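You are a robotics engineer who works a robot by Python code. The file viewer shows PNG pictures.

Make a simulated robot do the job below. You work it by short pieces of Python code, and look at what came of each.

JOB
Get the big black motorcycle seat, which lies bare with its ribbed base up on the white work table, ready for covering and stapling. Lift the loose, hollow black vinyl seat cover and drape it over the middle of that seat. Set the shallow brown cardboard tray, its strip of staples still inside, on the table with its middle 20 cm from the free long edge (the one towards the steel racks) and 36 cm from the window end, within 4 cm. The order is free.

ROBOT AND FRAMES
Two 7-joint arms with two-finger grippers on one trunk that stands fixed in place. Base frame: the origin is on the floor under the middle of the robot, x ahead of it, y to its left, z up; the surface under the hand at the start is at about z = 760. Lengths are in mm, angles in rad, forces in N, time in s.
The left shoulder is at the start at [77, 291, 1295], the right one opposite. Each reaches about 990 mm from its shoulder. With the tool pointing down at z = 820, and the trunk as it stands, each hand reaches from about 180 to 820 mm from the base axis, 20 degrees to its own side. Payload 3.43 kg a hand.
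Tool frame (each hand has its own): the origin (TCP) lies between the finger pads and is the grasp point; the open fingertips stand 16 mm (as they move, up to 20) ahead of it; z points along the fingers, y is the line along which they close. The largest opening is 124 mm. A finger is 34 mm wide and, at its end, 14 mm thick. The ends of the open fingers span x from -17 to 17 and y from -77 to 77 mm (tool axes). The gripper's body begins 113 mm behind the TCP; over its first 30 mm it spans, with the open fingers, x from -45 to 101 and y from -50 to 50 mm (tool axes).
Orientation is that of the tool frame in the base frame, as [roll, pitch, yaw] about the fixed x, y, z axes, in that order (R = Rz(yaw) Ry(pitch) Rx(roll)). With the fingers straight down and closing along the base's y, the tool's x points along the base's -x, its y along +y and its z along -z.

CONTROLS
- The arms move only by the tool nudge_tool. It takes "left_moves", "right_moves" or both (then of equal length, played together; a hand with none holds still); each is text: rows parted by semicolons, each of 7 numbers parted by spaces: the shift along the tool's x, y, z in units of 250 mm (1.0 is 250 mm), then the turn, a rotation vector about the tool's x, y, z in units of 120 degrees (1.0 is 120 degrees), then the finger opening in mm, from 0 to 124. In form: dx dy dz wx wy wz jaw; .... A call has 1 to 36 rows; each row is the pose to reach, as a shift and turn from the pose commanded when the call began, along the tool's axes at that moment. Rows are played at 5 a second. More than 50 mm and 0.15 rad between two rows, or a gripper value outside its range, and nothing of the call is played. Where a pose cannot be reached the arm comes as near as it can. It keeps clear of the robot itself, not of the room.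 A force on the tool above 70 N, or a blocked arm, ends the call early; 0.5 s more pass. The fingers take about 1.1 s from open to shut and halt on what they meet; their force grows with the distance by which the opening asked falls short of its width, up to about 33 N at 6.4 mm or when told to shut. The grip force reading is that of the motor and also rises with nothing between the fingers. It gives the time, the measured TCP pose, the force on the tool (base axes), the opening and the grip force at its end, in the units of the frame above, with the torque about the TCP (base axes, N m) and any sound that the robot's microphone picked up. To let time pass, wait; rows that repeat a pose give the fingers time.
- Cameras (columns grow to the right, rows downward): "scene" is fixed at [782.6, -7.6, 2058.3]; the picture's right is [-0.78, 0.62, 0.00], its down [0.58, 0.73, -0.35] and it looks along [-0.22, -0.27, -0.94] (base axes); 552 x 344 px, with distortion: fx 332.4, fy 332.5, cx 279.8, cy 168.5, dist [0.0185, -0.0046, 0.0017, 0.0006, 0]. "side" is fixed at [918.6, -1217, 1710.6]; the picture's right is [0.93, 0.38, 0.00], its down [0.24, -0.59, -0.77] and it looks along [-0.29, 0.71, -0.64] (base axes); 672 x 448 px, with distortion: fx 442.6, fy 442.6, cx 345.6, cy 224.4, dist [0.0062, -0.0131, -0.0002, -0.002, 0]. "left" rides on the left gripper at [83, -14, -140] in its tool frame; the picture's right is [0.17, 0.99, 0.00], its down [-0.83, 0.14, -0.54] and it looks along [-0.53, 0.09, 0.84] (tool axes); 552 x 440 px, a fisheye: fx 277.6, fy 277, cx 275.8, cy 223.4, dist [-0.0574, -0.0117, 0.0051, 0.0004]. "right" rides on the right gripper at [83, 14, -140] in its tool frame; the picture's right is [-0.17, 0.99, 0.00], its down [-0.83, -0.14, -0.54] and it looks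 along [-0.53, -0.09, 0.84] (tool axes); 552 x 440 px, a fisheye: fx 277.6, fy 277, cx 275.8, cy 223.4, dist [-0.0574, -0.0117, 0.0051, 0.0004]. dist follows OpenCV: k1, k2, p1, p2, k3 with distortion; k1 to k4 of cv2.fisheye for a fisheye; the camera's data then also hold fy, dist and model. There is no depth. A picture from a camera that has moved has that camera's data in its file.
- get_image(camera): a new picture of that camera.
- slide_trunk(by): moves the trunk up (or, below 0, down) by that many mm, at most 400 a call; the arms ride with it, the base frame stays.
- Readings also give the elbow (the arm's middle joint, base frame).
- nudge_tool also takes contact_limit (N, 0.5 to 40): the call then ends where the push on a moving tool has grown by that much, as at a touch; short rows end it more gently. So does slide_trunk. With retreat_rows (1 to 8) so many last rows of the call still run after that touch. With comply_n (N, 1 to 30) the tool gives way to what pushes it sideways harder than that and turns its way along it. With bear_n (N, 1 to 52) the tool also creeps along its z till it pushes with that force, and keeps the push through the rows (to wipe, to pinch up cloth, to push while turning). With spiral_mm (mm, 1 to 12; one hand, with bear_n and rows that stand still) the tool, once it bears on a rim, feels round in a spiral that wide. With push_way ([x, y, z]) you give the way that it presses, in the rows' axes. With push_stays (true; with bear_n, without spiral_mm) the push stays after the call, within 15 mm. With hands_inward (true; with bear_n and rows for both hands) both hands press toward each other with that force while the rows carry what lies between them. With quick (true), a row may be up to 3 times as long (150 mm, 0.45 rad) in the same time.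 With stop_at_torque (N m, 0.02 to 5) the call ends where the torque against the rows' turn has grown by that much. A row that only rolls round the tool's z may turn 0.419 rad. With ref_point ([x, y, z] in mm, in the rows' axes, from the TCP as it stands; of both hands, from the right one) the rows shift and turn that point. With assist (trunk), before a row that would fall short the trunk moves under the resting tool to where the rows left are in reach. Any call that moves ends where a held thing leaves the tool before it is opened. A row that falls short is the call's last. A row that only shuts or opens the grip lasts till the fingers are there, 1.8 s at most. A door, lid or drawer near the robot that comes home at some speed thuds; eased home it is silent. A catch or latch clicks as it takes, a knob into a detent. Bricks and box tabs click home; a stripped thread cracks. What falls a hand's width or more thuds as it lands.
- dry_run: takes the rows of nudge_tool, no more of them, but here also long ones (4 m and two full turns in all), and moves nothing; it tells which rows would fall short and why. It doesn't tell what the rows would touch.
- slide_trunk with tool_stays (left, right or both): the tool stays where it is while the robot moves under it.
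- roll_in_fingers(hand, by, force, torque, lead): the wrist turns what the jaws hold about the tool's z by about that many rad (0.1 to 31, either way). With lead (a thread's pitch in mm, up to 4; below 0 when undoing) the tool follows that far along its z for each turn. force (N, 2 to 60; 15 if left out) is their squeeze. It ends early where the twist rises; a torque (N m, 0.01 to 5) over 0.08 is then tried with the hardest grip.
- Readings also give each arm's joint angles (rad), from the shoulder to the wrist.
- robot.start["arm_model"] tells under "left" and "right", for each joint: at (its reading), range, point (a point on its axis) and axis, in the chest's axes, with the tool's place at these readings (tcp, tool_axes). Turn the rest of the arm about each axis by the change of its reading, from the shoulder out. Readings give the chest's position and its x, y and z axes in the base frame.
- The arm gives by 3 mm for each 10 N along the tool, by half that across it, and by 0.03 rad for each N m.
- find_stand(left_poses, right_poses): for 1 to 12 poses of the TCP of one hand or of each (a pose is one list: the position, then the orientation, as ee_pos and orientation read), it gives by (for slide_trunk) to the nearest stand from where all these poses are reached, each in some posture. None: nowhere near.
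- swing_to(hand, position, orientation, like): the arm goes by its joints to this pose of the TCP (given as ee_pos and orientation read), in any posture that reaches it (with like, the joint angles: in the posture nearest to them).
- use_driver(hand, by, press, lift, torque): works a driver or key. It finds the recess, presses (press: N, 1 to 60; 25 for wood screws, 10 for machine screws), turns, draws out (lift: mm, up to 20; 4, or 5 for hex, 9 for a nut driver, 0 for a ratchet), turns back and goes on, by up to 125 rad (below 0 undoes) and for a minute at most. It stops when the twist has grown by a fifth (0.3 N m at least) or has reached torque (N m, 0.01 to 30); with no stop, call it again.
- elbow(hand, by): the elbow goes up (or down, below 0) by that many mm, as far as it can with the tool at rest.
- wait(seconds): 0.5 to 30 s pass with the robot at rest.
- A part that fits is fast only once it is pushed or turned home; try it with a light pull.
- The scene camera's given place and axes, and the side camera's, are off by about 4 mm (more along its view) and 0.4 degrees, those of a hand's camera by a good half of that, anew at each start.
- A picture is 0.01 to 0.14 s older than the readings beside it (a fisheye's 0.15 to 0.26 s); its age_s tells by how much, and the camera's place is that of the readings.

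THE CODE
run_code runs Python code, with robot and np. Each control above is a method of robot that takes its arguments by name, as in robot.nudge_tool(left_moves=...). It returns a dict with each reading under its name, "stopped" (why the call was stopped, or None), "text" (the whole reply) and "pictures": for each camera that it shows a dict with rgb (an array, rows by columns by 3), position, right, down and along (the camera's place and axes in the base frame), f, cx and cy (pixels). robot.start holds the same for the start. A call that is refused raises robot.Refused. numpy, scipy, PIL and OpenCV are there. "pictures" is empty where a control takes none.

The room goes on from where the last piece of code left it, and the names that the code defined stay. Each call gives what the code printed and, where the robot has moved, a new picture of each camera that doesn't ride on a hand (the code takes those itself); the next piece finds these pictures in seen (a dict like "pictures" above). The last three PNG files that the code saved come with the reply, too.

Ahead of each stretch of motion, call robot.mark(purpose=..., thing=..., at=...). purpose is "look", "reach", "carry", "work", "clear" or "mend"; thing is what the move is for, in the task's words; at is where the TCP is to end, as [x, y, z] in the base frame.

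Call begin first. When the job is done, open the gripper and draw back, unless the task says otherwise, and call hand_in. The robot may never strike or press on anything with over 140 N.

Request:
begin()

```text
The code runs in /workdir/runs/start0.
time: 0.0
left_ee_pos: [351.8, -41.4, 1296.1]
left_orientation: [-3.141, 0.0, 3.141]
left_ft_force: [-0.3, -0.2, 0.5]
left_torque: [0.0, 0.04, 0.01]
left_gripper_width: 124.0
left_grasp_force: 0.2
left_joint angles: [2.96, -0.017, -1.532, 1.733, -1.381, 0.895, -2.85]
left_elbow: [312.4, 250.6, 1598.6]
right_ee_pos: [348.4, -489.6, 1124.4]
right_orientation: [-3.141, -0.001, 3.141]
right_ft_force: [-0.2, -0.4, 0.0]
right_torque: [0.03, 0.0, -0.01]
right_gripper_width: 123.8
right_grasp_force: 0.0
right_joint angles: [0.492, 1.988, 0.244, 2.335, -1.443, 0.471, 2.416]
right_elbow: [105.6, -639.5, 1456.2]
trunk travel left (down, up): [-450.0, 140.0]
chest position: [59.2, -1.0, 1303.4]
chest axes: [[0.887, 0.0, -0.4617], [0.0, 1.0, 0.0], [0.4617, 0.0, 0.887]]
at 0 s; pictures: scene, side
```

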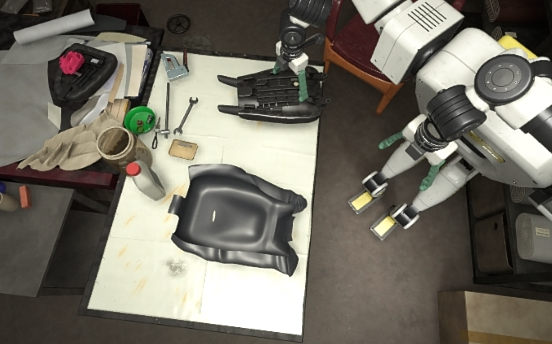

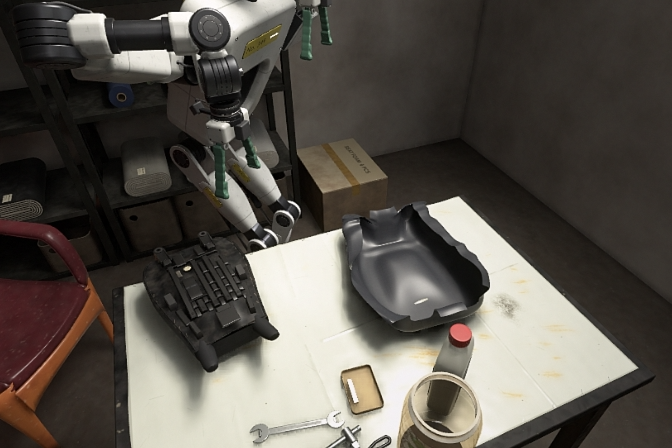

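```python
import cv2, json
from PIL import Image
print(robot.start.keys())
P={}
for c in ['scene','side','left','right']:
    r=robot.get_image(camera=c)
    P[c]=r['pictures'][c]
    print(c,{k:v for k,v in P[c].items() if k!='rgb'})
def save(img,name,s=2):
    Image.fromarray(cv2.resize(img,None,fx=s,fy=s,interpolation=cv2.INTER_CUBIC)).save(name)
save(P['scene']['rgb'],'scene.png',3)
save(P['side']['rgb'],'side.png',2.5)
save(np.hstack([P['left']['rgb'],P['right']['rgb']]),'hands.png',1.7)
print(robot.start['arm_model'])
```

```text
dict_keys(['stopped', 'text', 'time', 'left_ee_pos', 'left_orientation', 'left_ft_force', 'left_torque', 'left_gripper_width', 'left_grasp_force', 'left_joint angles', 'left_elbow', 'right_ee_pos', 'right_orientation', 'right_ft_force', 'right_torque', 'right_gripper_width', 'right_grasp_force', 'right_joint angles', 'right_elbow', 'trunk travel left (down, up)', 'chest position', 'chest axes', 'pictures', 'arm_model'])
scene {'position': array([ 782.6,   -7.6, 2058.3]), 'right': array([-0.7836,  0.6213,  0.    ]), 'down': array([ 0.5825,  0.7347, -0.3477]), 'along': array([-0.216 , -0.2725, -0.9376]), 'f': 332.4, 'cx': 279.8, 'cy': 168.5, 'fy': 332.5, 'dist': array([ 0.0185, -0.0046,  0.0017,  0.0006,  0.    ]), 'model': 'radial', 'age_s': 0.071}
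side {'position': array([  918.6, -1217. ,  1710.6]), 'right': array([0.9258, 0.3781, 0.    ]), 'down': array([ 0.2409, -0.5898, -0.7708]), 'along': array([-0.2914,  0.7136, -0.6371]), 'f': 442.6, 'cx': 345.6, 'cy': 224.4, 'fy': 442.6, 'dist': array([ 0.0062, -0.0131, -0.0002, -0.002 ,  0.    ]), 'model': 'radial', 'age_s': 0.073}
left {'position': array([ 269.4,  -54.9, 1436.3]), 'right': array([-1.657e-01,  9.861e-01,  1.000e-04]), 'down': array([0.8306, 0.1395, 0.5391]), 'along': array([ 0.5316,  0.0895, -0.8422]), 'f': 277.6, 'cx': 275.8, 'cy': 223.4, 'fy': 277.0, 'dist': array([-0.0574, -0.0117,  0.0051,  0.0004]), 'model': 'fisheye', 'age_s': 0.184}
right {'position': array([ 264.5, -477.2, 1266.5]), 'right': array([ 1.649e-01,  9.863e-01, -4.000e-04]), 'down': array([ 0.8302, -0.1386,  0.5401]), 'along': array([ 0.5326, -0.0895, -0.8416]), 'f': 277.6, 'cx': 275.8, 'cy': 223.4, 'fy': 277.0, 'dist': array([-0.0574, -0.0117,  0.0051,  0.0004]), 'model': 'fisheye', 'age_s': 0.205}
{'left': {'at': [2.96008, -0.01728, -1.53222, 1.73398, -1.3809, 0.895, -2.85082], 'range': [[-1.15192, 2.96706], [-0.40143, 2.56563], [-2.56563, 2.56563], [0.03491, 2.51327], [-1.46608, 1.46608], [-2.00713, 2.00713], [-3.00197, 3.00197]], 'point': [[20.0, 216.0, 0.0], [20.0, 291.0, 0.0], [40.8, 289.0, 113.5], [88.2, 252.3, 378.1], [74.5, -23.8, 362.6], [150.9, -41.7, 345.7], [176.3, -41.7, 297.0]], 'axis': [[0.0, -1.0, 0.0], [-0.9836, 0.0, 0.1806], [-0.1806, 0.0172, -0.9834], [0.9827, -0.0386, -0.1811], [-0.1715, 0.1793, -0.9687], [0.2541, 0.9581, 0.1323], [-0.4616, -0.0001, 0.8871]], 'slides': [False, False, False, False, False, False, False], 'tcp': [264.0, -41.7, 128.4], 'tool_axes': [[-0.8871, -0.0002, -0.4616], [-0.0002, 1.0, 0.0], [0.4616, 0.0001, -0.8871]]}, 'right': {'at': [0.49306,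 1.98863, 0.244, 2.33595, -1.44391, 0.47159, 2.41606], 'range': [[-1.15192, 2.96706], [-0.40143, 2.56563], [-2.56563, 2.56563], [0.03491, 2.51327], [-1.46608, 1.46608], [-2.00713, 2.00713], [-3.00197, 3.00197]], 'point': [[20.0, -216.1, 0.0], [20.0, -291.0, 0.0], [-2.2, -396.5, 41.3], [-29.8, -639.5, 158.6], [167.8, -465.0, 242.9], [225.0, -489.2, 192.1], [250.4, -489.2, 143.3]], 'axis': [[0.0, -1.0, 0.0], [-0.8809, 0.0, -0.4733], [-0.1921, -0.9139, 0.3575], [-0.6326, 0.3938, 0.6669], [0.3812, -0.5913, 0.7107], [0.5887, 0.748, 0.3065], [0.4618, 0.0, -0.887]], 'slides': [False, False, False, False, False, False, False], 'tcp': [338.1, -489.2, -25.2], 'tool_axes': [[-0.887, 0.0002, -0.4618], [0.0002, 1.0, 0.0001], [0.4618, 0.0, -0.887]]}}
at 0 s; pictures: scene.png, side.png, hands.png
```

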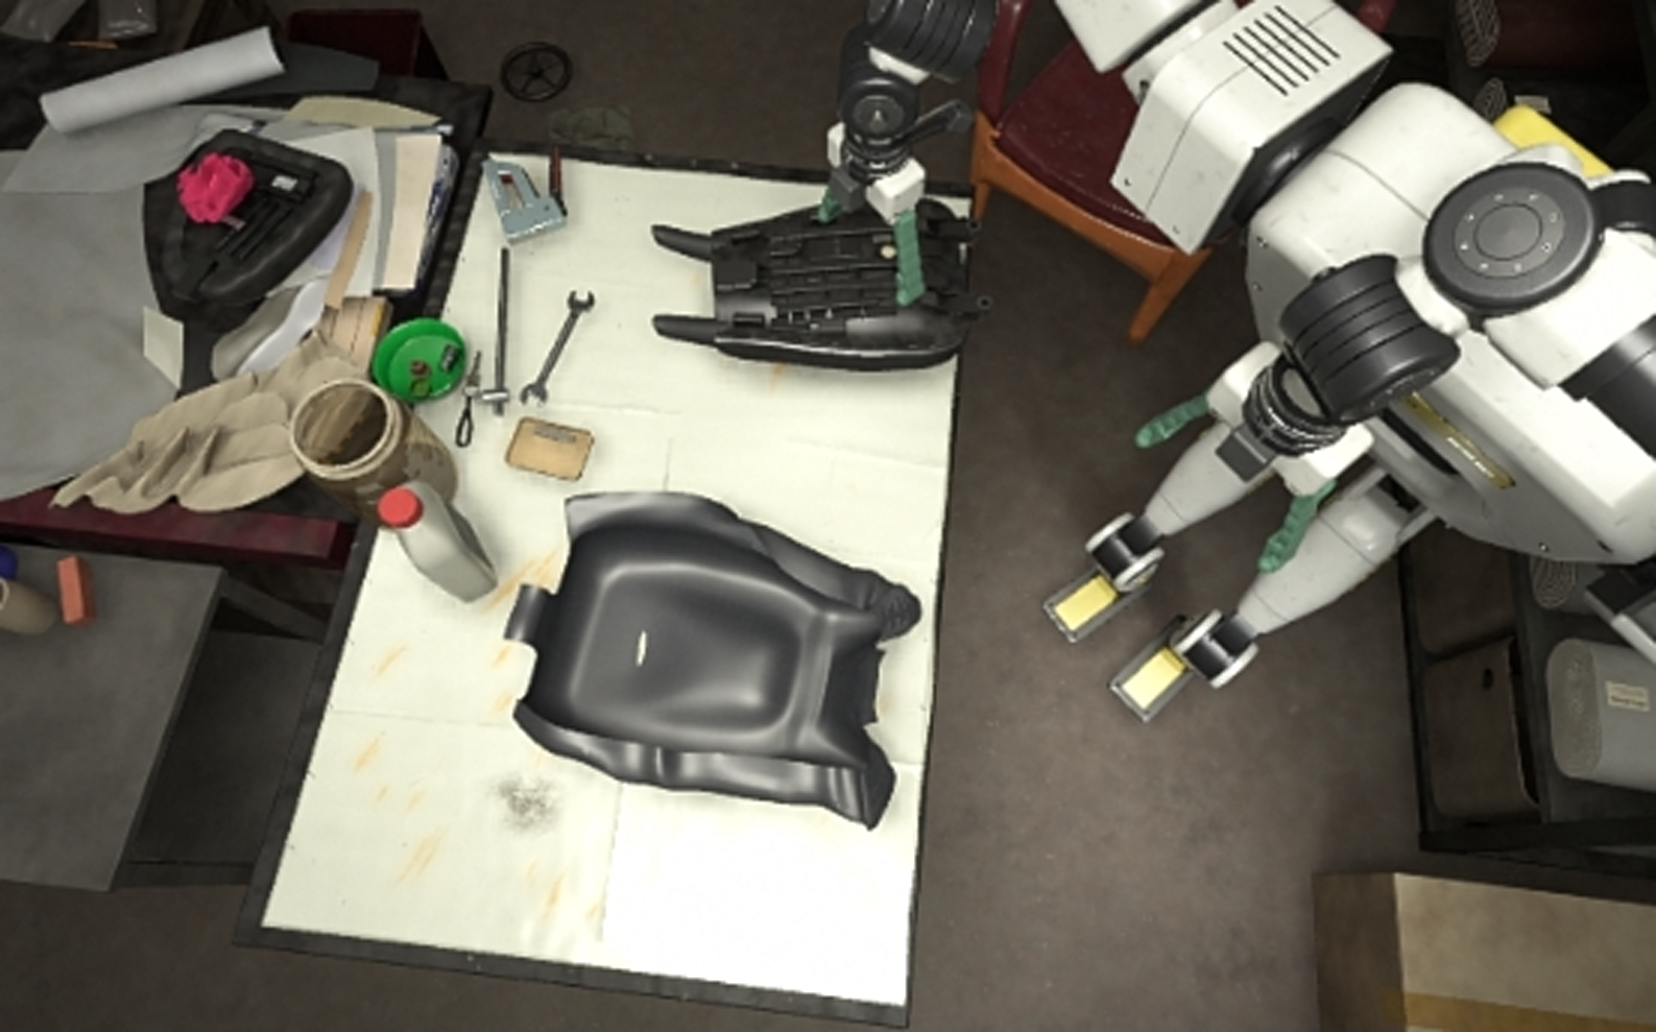

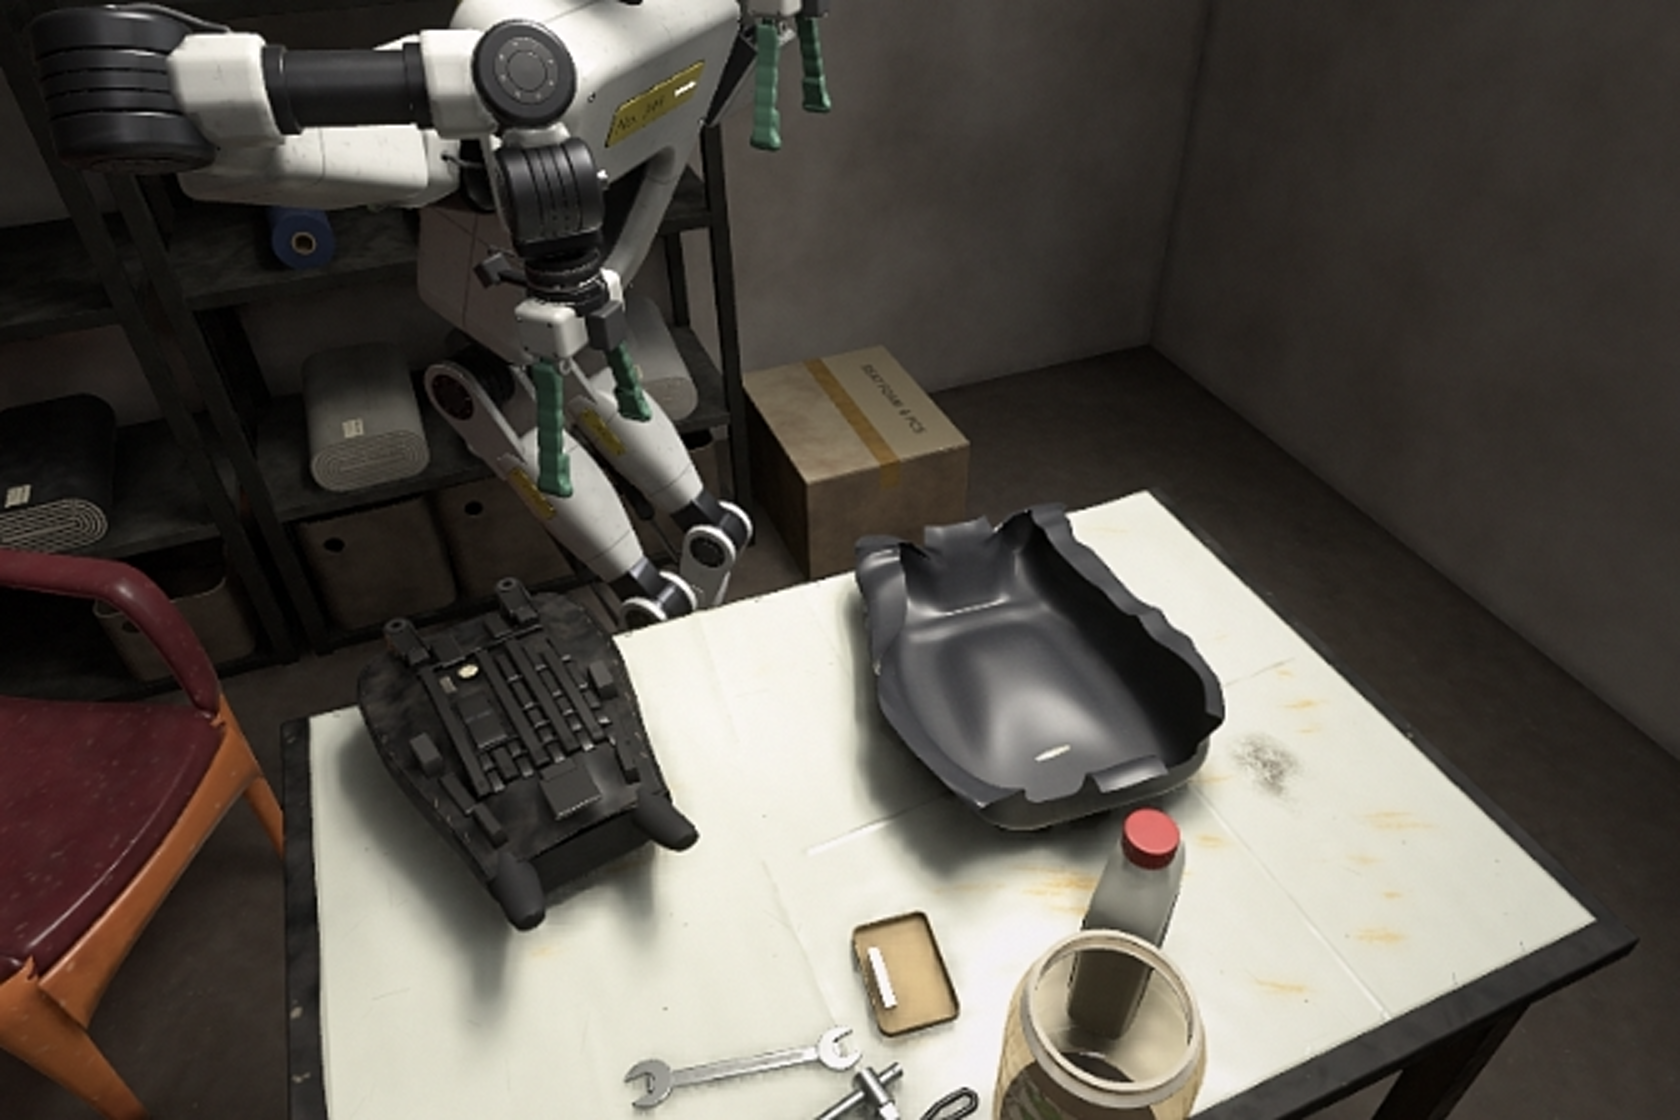

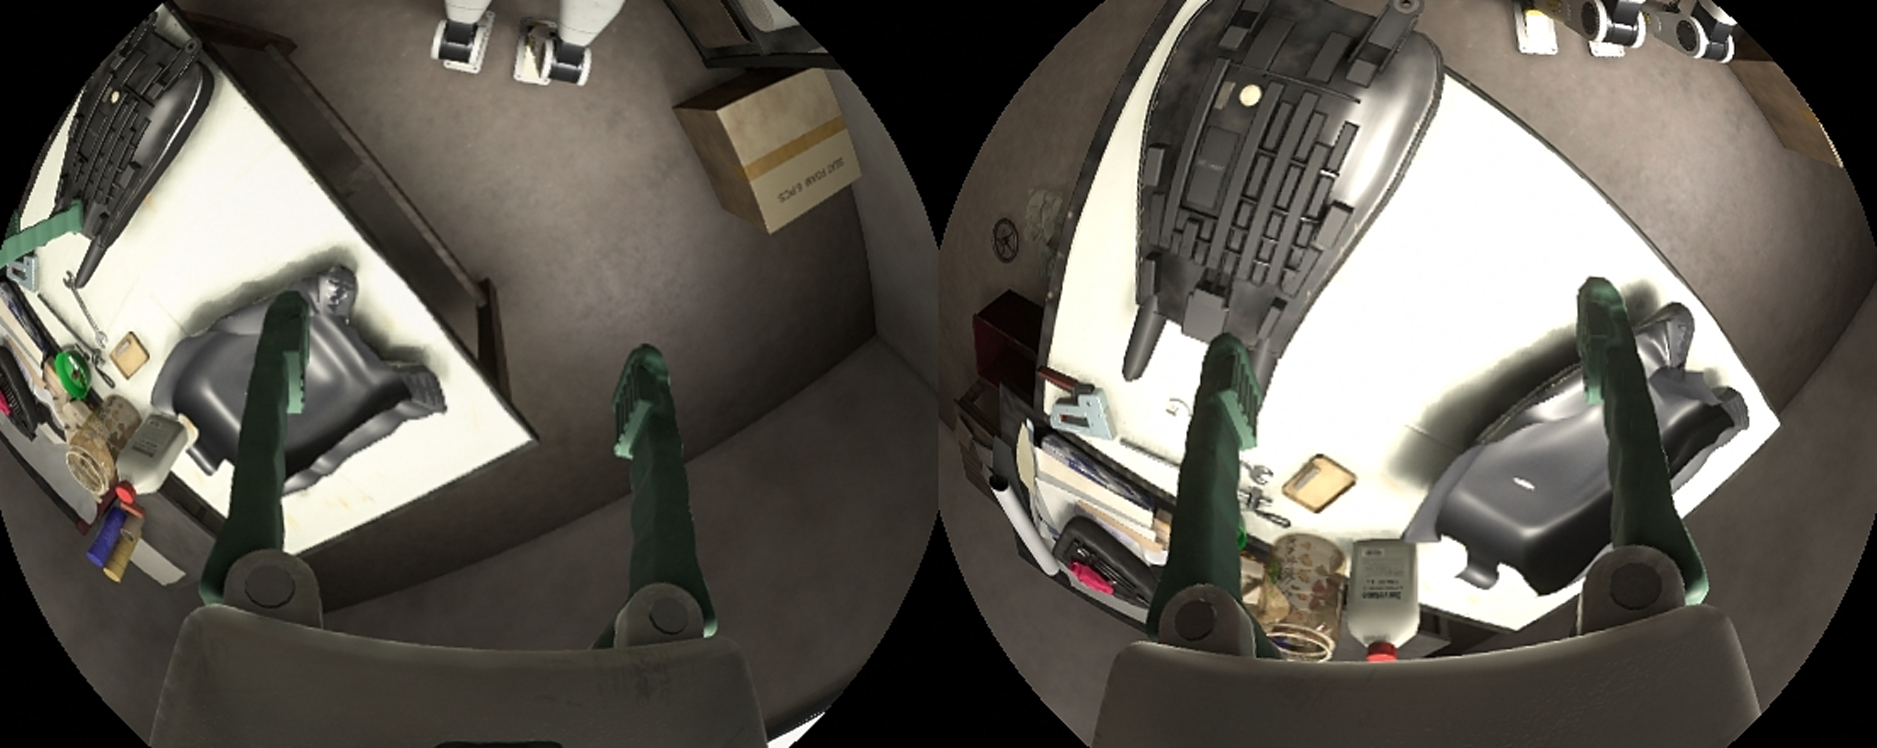

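```python
from scipy.spatial.transform import Rotation as Rot
def K(p): return np.array([[p['f'],0,p['cx']],[0,p['fy'],p['cy']],[0,0,1]])
def Rc(p): return np.array([p['right'],p['down'],p['along']])
def ray(p,uv):
    a=np.array(uv,float).reshape(-1,1,2)
    if p['model']=='fisheye': n=cv2.fisheye.undistortPoints(a,K(p),np.array(p['dist'],float))
    else: n=cv2.undistortPoints(a,K(p),np.array(p['dist'],float))
    n=n.reshape(-1,2); d=np.c_[n,np.ones(len(n))]@Rc(p)
    d/=np.linalg.norm(d,axis=1)[:,None]
    return d[0] if np.ndim(uv)==1 else d
def onz(p,uv,z):
    d=ray(p,uv); o=np.array(p['position'])
    return o+d*((z-o[2])/d[...,2])[...,None]
def proj(p,X):
    X=np.array(X,float); c=(X.reshape(-1,3)-p['position'])@Rc(p).T
    if p['model']=='fisheye':
        r=np.hypot(c[:,0],c[:,1]); th=np.arctan2(r,c[:,2]); k=p['dist']
        td=th*(1+k[0]*th**2+k[1]*th**4+k[2]*th**6+k[3]*th**8)
        u=np.c_[p['f']*td*c[:,0]/np.maximum(r,1e-9)+p['cx'],p['fy']*td*c[:,1]/np.maximum(r,1e-9)+p['cy']]
    else:
        x=c[:,0]/c[:,2];y=c[:,1]/c[:,2];k=p['dist'];r2=x*x+y*y
        s=1+k[0]*r2+k[1]*r2**2+k[4]*r2**3
        xd=x*s+2*k[2]*x*y+k[3]*(r2+2*x*x); yd=y*s+k[2]*(r2+2*y*y)+2*k[3]*x*y
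        u=np.c_[p['f']*xd+p['cx'],p['fy']*yd+p['cy']]
    return u.reshape(X.shape[:-1]+(2,))
def tri(*obs):
    A=np.zeros((3,3));b=np.zeros(3);L=[]
    for p,uv in obs:
        d=ray(p,uv);o=np.array(p['position']);M=np.eye(3)-np.outer(d,d);A+=M;b+=M@o;L.append((M,o))
    X=np.linalg.solve(A,b)
    return X.round(1),[round(float(np.linalg.norm(M@(X-o))),1) for M,o in L]
def up(uv,s): return (np.array(uv,float)+0.5)/s-0.5
S,D,Lh,Rh=P['scene'],P['side'],P['left'],P['right']
print('far-left white corner',tri((S,up((262,927),3)),(D,up((1595,918),2.5))))
print('far-left outer corner',tri((S,up((233,943),3)),(D,up((1638,935),2.5))))
print('near-left white corner',tri((S,up((905,1004),3)),(D,up((1146,491),2.5))))
for n,uv in dict(a=(262,927),ao=(233,943),b=(905,1004),bo=(908,1027),c=(970,198),co=(975,184),d=(488,155),do=(470,138)).items():
    print(n,onz(S,up(uv,3),760).round())
for n,uv in dict(a=(1595,918),ao=(1638,935),b=(1146,491),bo=(1165,485),c=(309,717),co=(281,722)).items():
    print(n,onz(D,up(uv,2.5),760).round())
def ortho(p,z,x0=-100,x1=1500,y0=-1200,y1=600,res=1.5):
    xs=np.arange(x1,x0,-res);ys=np.arange(y1,y0,-res)
    X,Y=np.meshgrid(xs,ys,indexing='ij')
    u=proj(p,np.stack([X,Y,np.full_like(X,z)],-1)).astype(np.float32)
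    im=cv2.remap(p['rgb'],u[...,0],u[...,1],cv2.INTER_CUBIC)
    for x in range(int(np.ceil(x0/100))*100,x1,100):
        r=int((x1-x)/res);cv2.line(im,(0,r),(im.shape[1],r),(0,160,255),1);cv2.putText(im,str(x),(2,r-2),0,0.45,(255,60,60),1)
    for y in range(int(np.ceil(y0/100))*100,y1,100):
        c=int((y1-y)/res);cv2.line(im,(c,0),(c,im.shape[0]),(0,160,255),1);cv2.putText(im,str(y),(c+2,12),0,0.45,(255,60,60),1)
    return im
save(ortho(S,760),'o1.png',1);save(ortho(D,760),'o2.png',1)
```

```text
far-left white corner (array([1348.2, -392.8,  768. ]), [3.3, 3.3])
far-left outer corner (array([1383.7, -398.3,  768.1]), [2.2, 2.2])
near-left white corner (array([806.3, 145. , 766.2]), [2.1, 2.1])
a [1355. -396.  760.]
ao [1390. -401.  760.]
b [809. 146. 760.]
bo [821. 166. 760.]
c [   4. -663.  760.]
co [ -19. -678.  760.]
d [  552. -1202.   760.]
do [  557. -1249.   760.]
a [1348. -387.  760.]
ao [1385. -392.  760.]
b [803. 154. 760.]
bo [826. 179. 760.]
c [  -1. -653.  760.]
co [ -25. -671.  760.]
at 0 s; pictures: o1.png, o2.png
```

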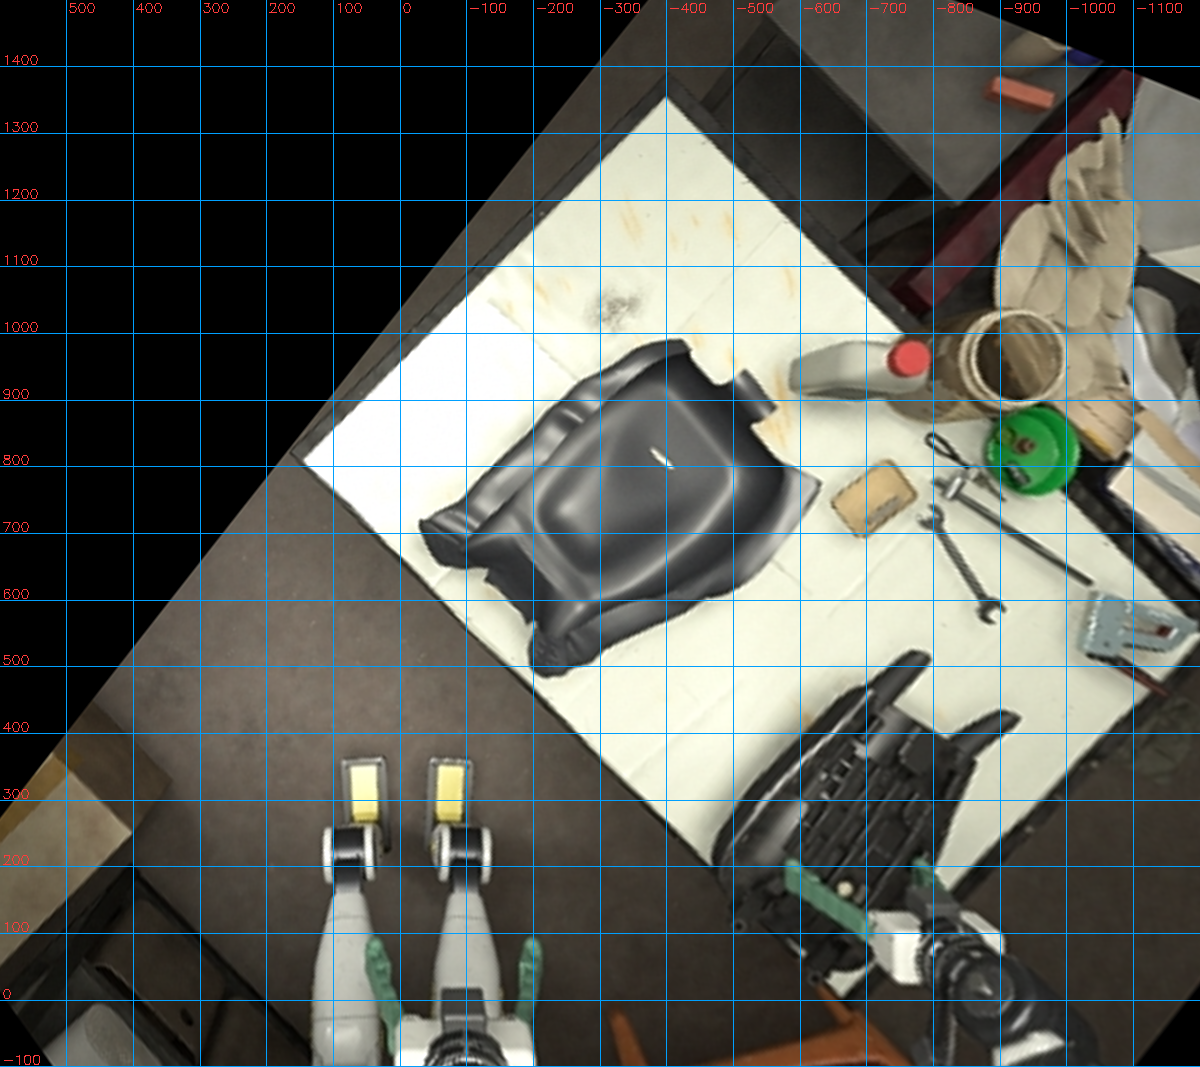

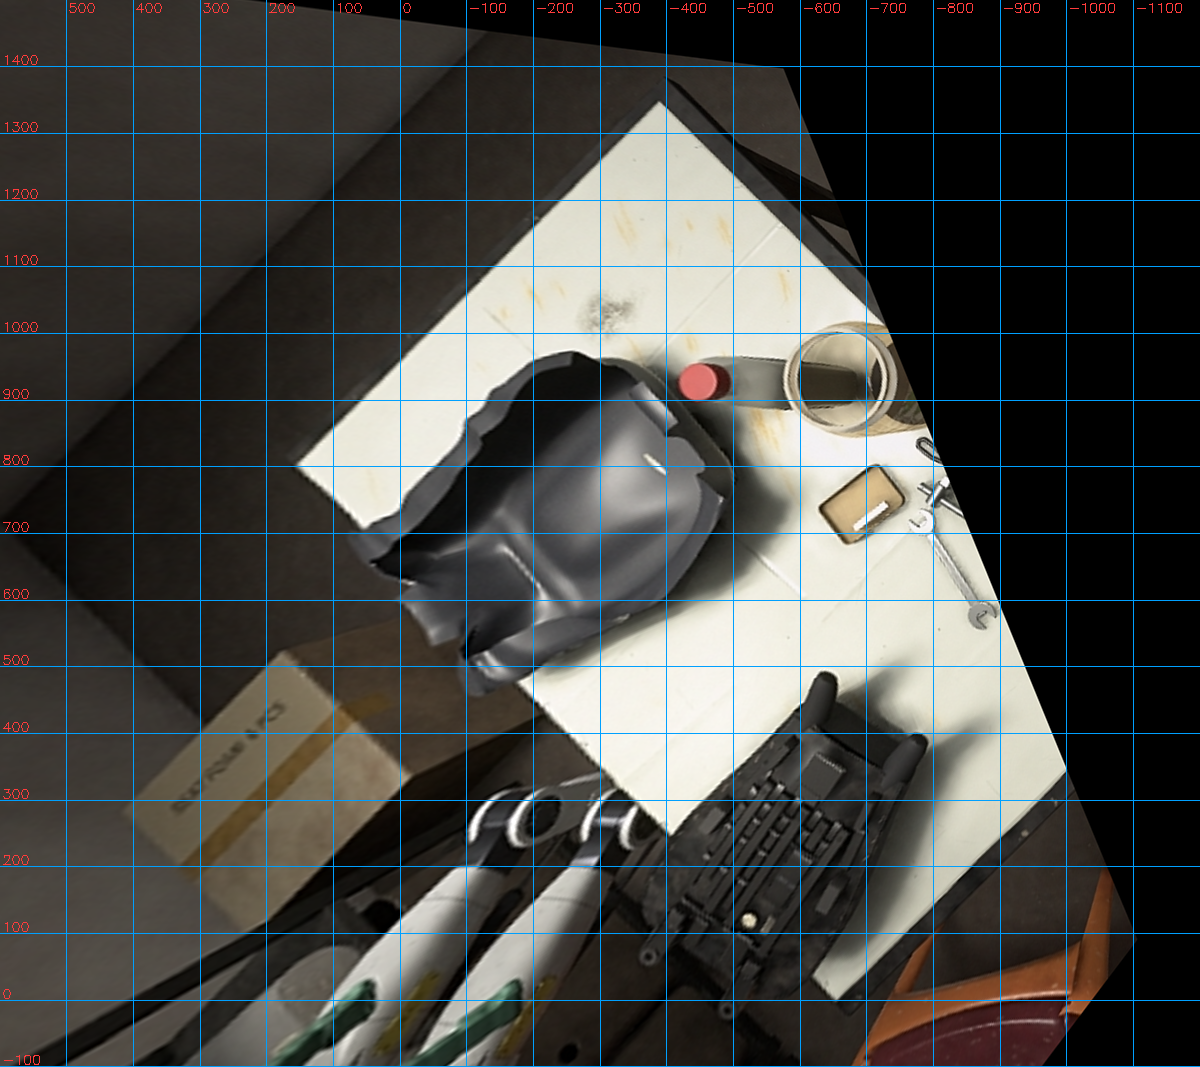

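```python
def crop(p,x0,y0,x1,y1,s,g=1.0,grid=20):
    im=p['rgb'][y0:y1,x0:x1].astype(float)/255
    im=(np.clip(im,0,1)**g*255).astype(np.uint8)
    im=cv2.resize(im,None,fx=s,fy=s,interpolation=cv2.INTER_CUBIC)
    if grid:
        for x in range(-(-x0//grid)*grid,x1,grid):
            c=int((x-x0+.5)*s);cv2.line(im,(c,0),(c,10),(255,0,0),1);cv2.putText(im,str(x),(c+2,22),0,0.45,(255,0,0),1)
            for y in range(-(-y0//grid)*grid,y1,grid):
                cv2.circle(im,(c,int((y-y0+.5)*s)),1,(255,0,0),-1)
        for y in range(-(-y0//grid)*grid,y1,grid):
            r=int((y-y0+.5)*s);cv2.line(im,(0,r),(10,r),(255,0,0),1);cv2.putText(im,str(y),(12,r+4),0,0.45,(255,0,0),1)
    return im
save(np.hstack([crop(Lh,0,0,552,440,1.7,0.55,40),crop(Rh,0,0,552,440,1.7,0.55,40)]),'a.png',1)
save(crop(S,160,150,320,290,8,0.6,10),'b.png',1)
save(crop(D,330,190,500,345,7,0.6,10),'c.png',1)
# wall
w1=onz(D,up((1153,343),2.5),0);w2=onz(D,up((1678,760),2.5),0);print(w1,w2)
n=np.array([.7071,.7071,0]);print(w1@n,w2@n)
for uv in [(455,436),(483,422),(470,435)]:
    d=ray(Lh,uv);t=(w1@n-Lh['position']@n)/(d@n);print(d,Lh['position']+t*d)
for uv in [(671,0),(500,0),(671,100)]:
    d=ray(D,uv);t=(w1@n-D['position']@n)/(d@n);print(d,D['position']+t*d)
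```

```text
[ 574.27554253 2061.38062189    0.        ] [1880.11287844  738.40715375    0.        ]
1863.6724738594223 1851.555514760528
[ 0.71632554  0.69713749 -0.02961494] [1496.41192831 1139.24423611 1385.5718264 ]
[ 0.64057215  0.76745348 -0.02612412] [1370.88933018 1264.76683424 1391.37853571]
[ 0.68064776  0.73260327 -0.00332707] [1435.47346457 1200.18269984 1430.60012926]
[ 0.20233275  0.96238695 -0.18130862] [1428.29830529 1207.35785913 1253.86377714]
[-0.07636687  0.97482515 -0.20948516] [ 669.21202875 1966.44413567 1026.49340334]
[ 0.25503415  0.90922082 -0.32905178] [1561.3153287  1074.34083572  881.35173896]
at 0 s; pictures: a.png, b.png, c.png
```

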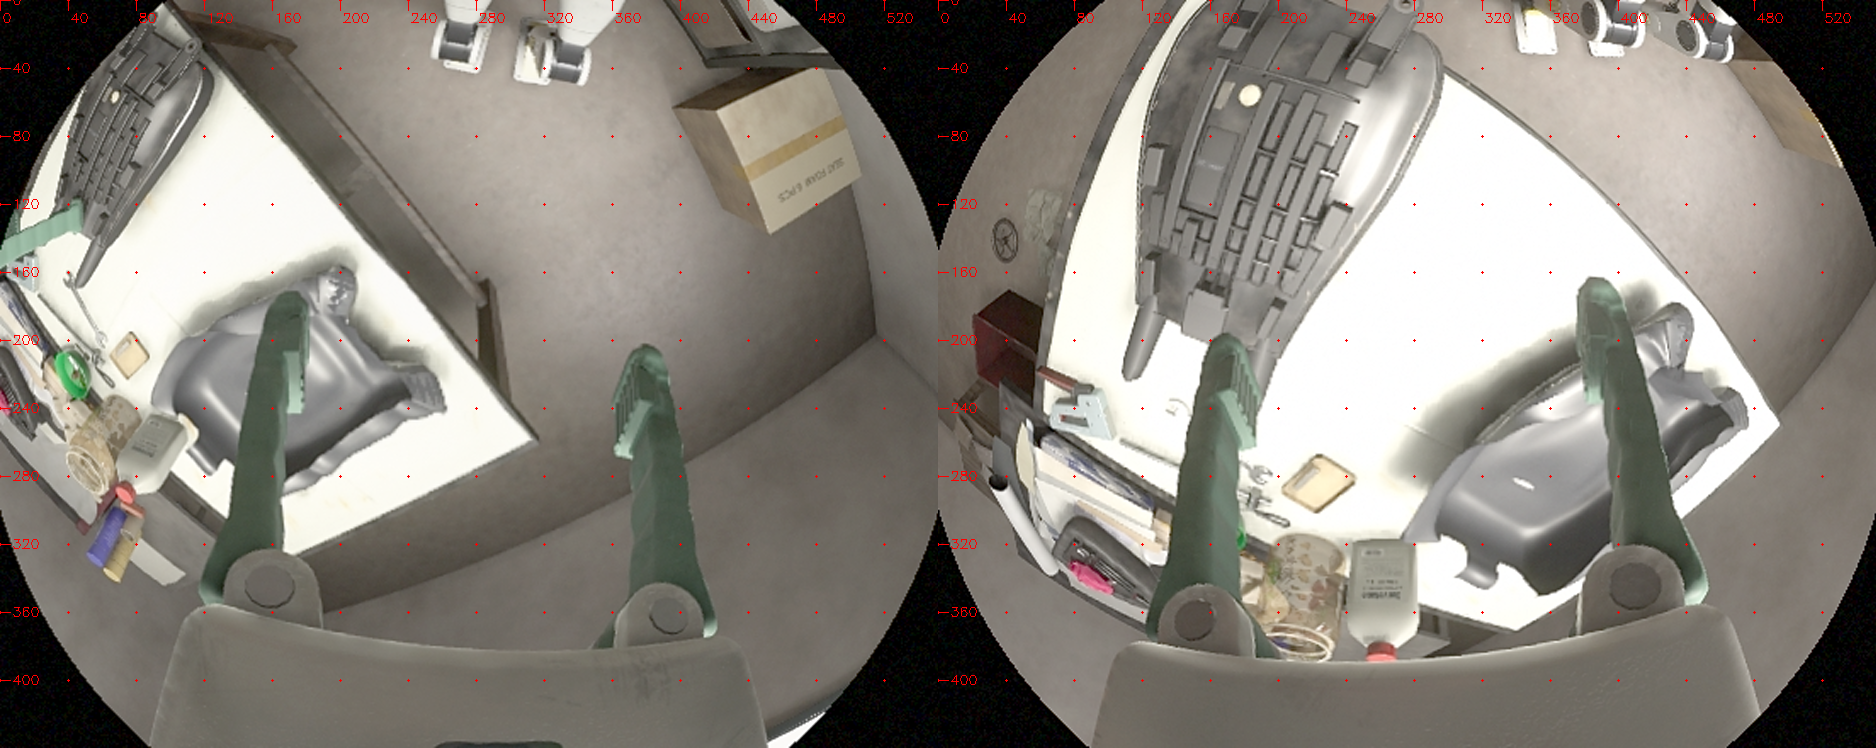

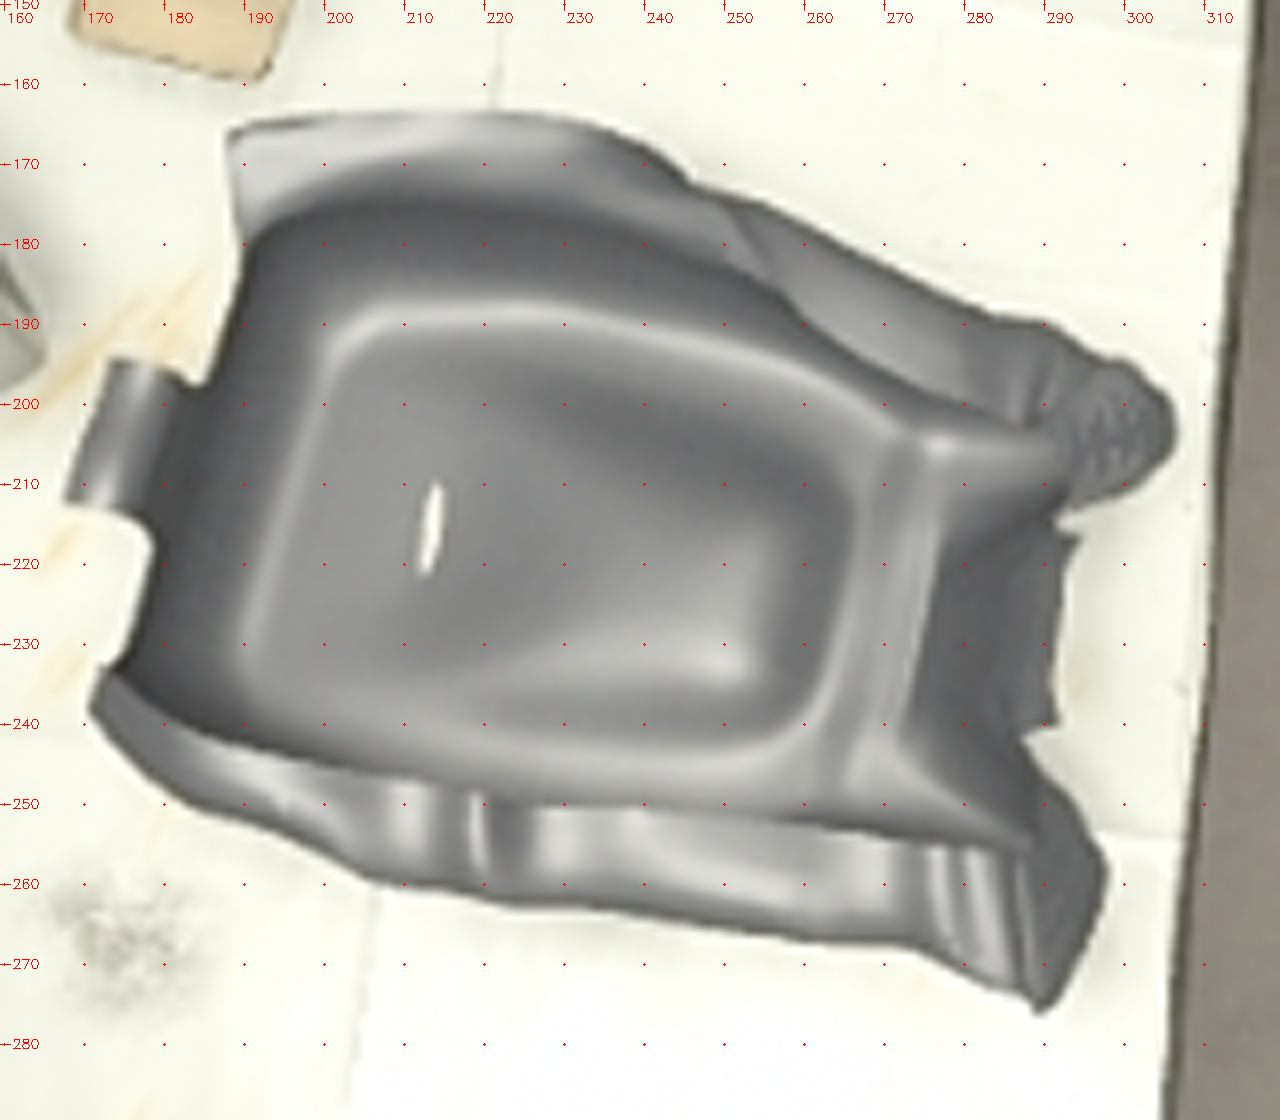

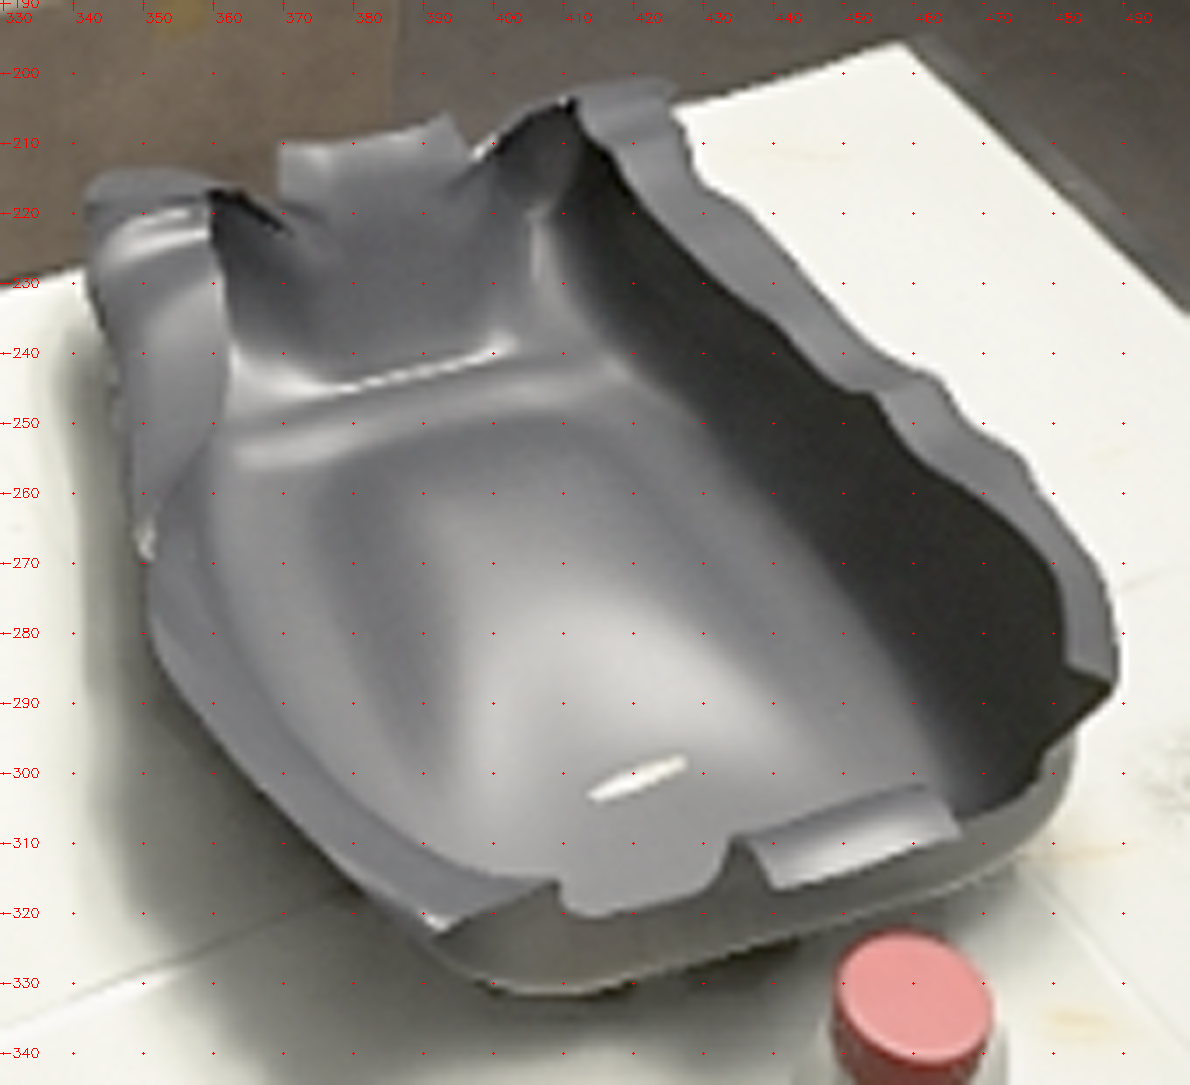

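```python
F={'tabR':((173.7,194.5),(440.5,316.5)),'tabL':((167.7,212),(466.7,308.5)),
'rfl':((188,166),(392,323)),'rfl_in':((190.5,180),(409,315.5)),
'lfl':((170.7,238),(488.5,287.5)),'lfl_in':((173,233),(482,284)),
'ntabR':((294.5,216.5),(369.5,210.5)),'ntabL':((291.5,240),(393,206)),
'lear':((289.5,276),(425.5,201.5)),'slitR':((214,210),(414,303.5)),'slitL':((212.5,221.5),(427.5,298.5)),
'lear_in':((288,256),(412,204)),'rear_in':((292,206),(359.5,216.5))}
for k,(a,b) in F.items(): print(k,tri((S,a),(D,b)))
save(crop(S,205,55,340,135,9,0.5,10),'a.png',1)
save(crop(D,130,220,290,380,7,0.5,10),'b.png',1)
save(np.hstack([crop(Rh,260,160,490,370,4,0.7,20),crop(Lh,60,120,290,330,4,0.7,20)]),'c.png',1)
```

```text
tabR (array([ 876.8, -514.1,  876.7]), [2.6, 2.6])
tabL (array([ 928.9, -470. ,  880.6]), [1.8, 1.8])
rfl (array([ 775.5, -575.9,  877. ]), [1.8, 1.8])
rfl_in (array([ 801.6, -528.6,  862.9]), [0.9, 0.9])
lfl (array([ 968.2, -383.6,  882.8]), [2.7, 2.7])
lfl_in (array([ 950.9, -389.6,  894.5]), [2.8, 2.8])
ntabR (array([ 577.7, -176.6,  863.1]), [3.2, 3.2])
ntabL (array([ 637.7, -118.7,  857.1]), [4.3, 4.3])
lear (array([721. , -28.6, 837.1]), [2.2, 2.2])
slitR (array([ 794.4, -407.2,  769.7]), [3.4, 3.4])
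slitL (array([ 824.5, -373.7,  767.6]), [3.8, 3.8])
lear_in (array([686.2, -82.9, 855.2]), [0.1, 0.1])
rear_in (array([ 559. , -213.2,  860.2]), [3.9, 3.9])
at 0 s; pictures: a.png, b.png, c.png
```

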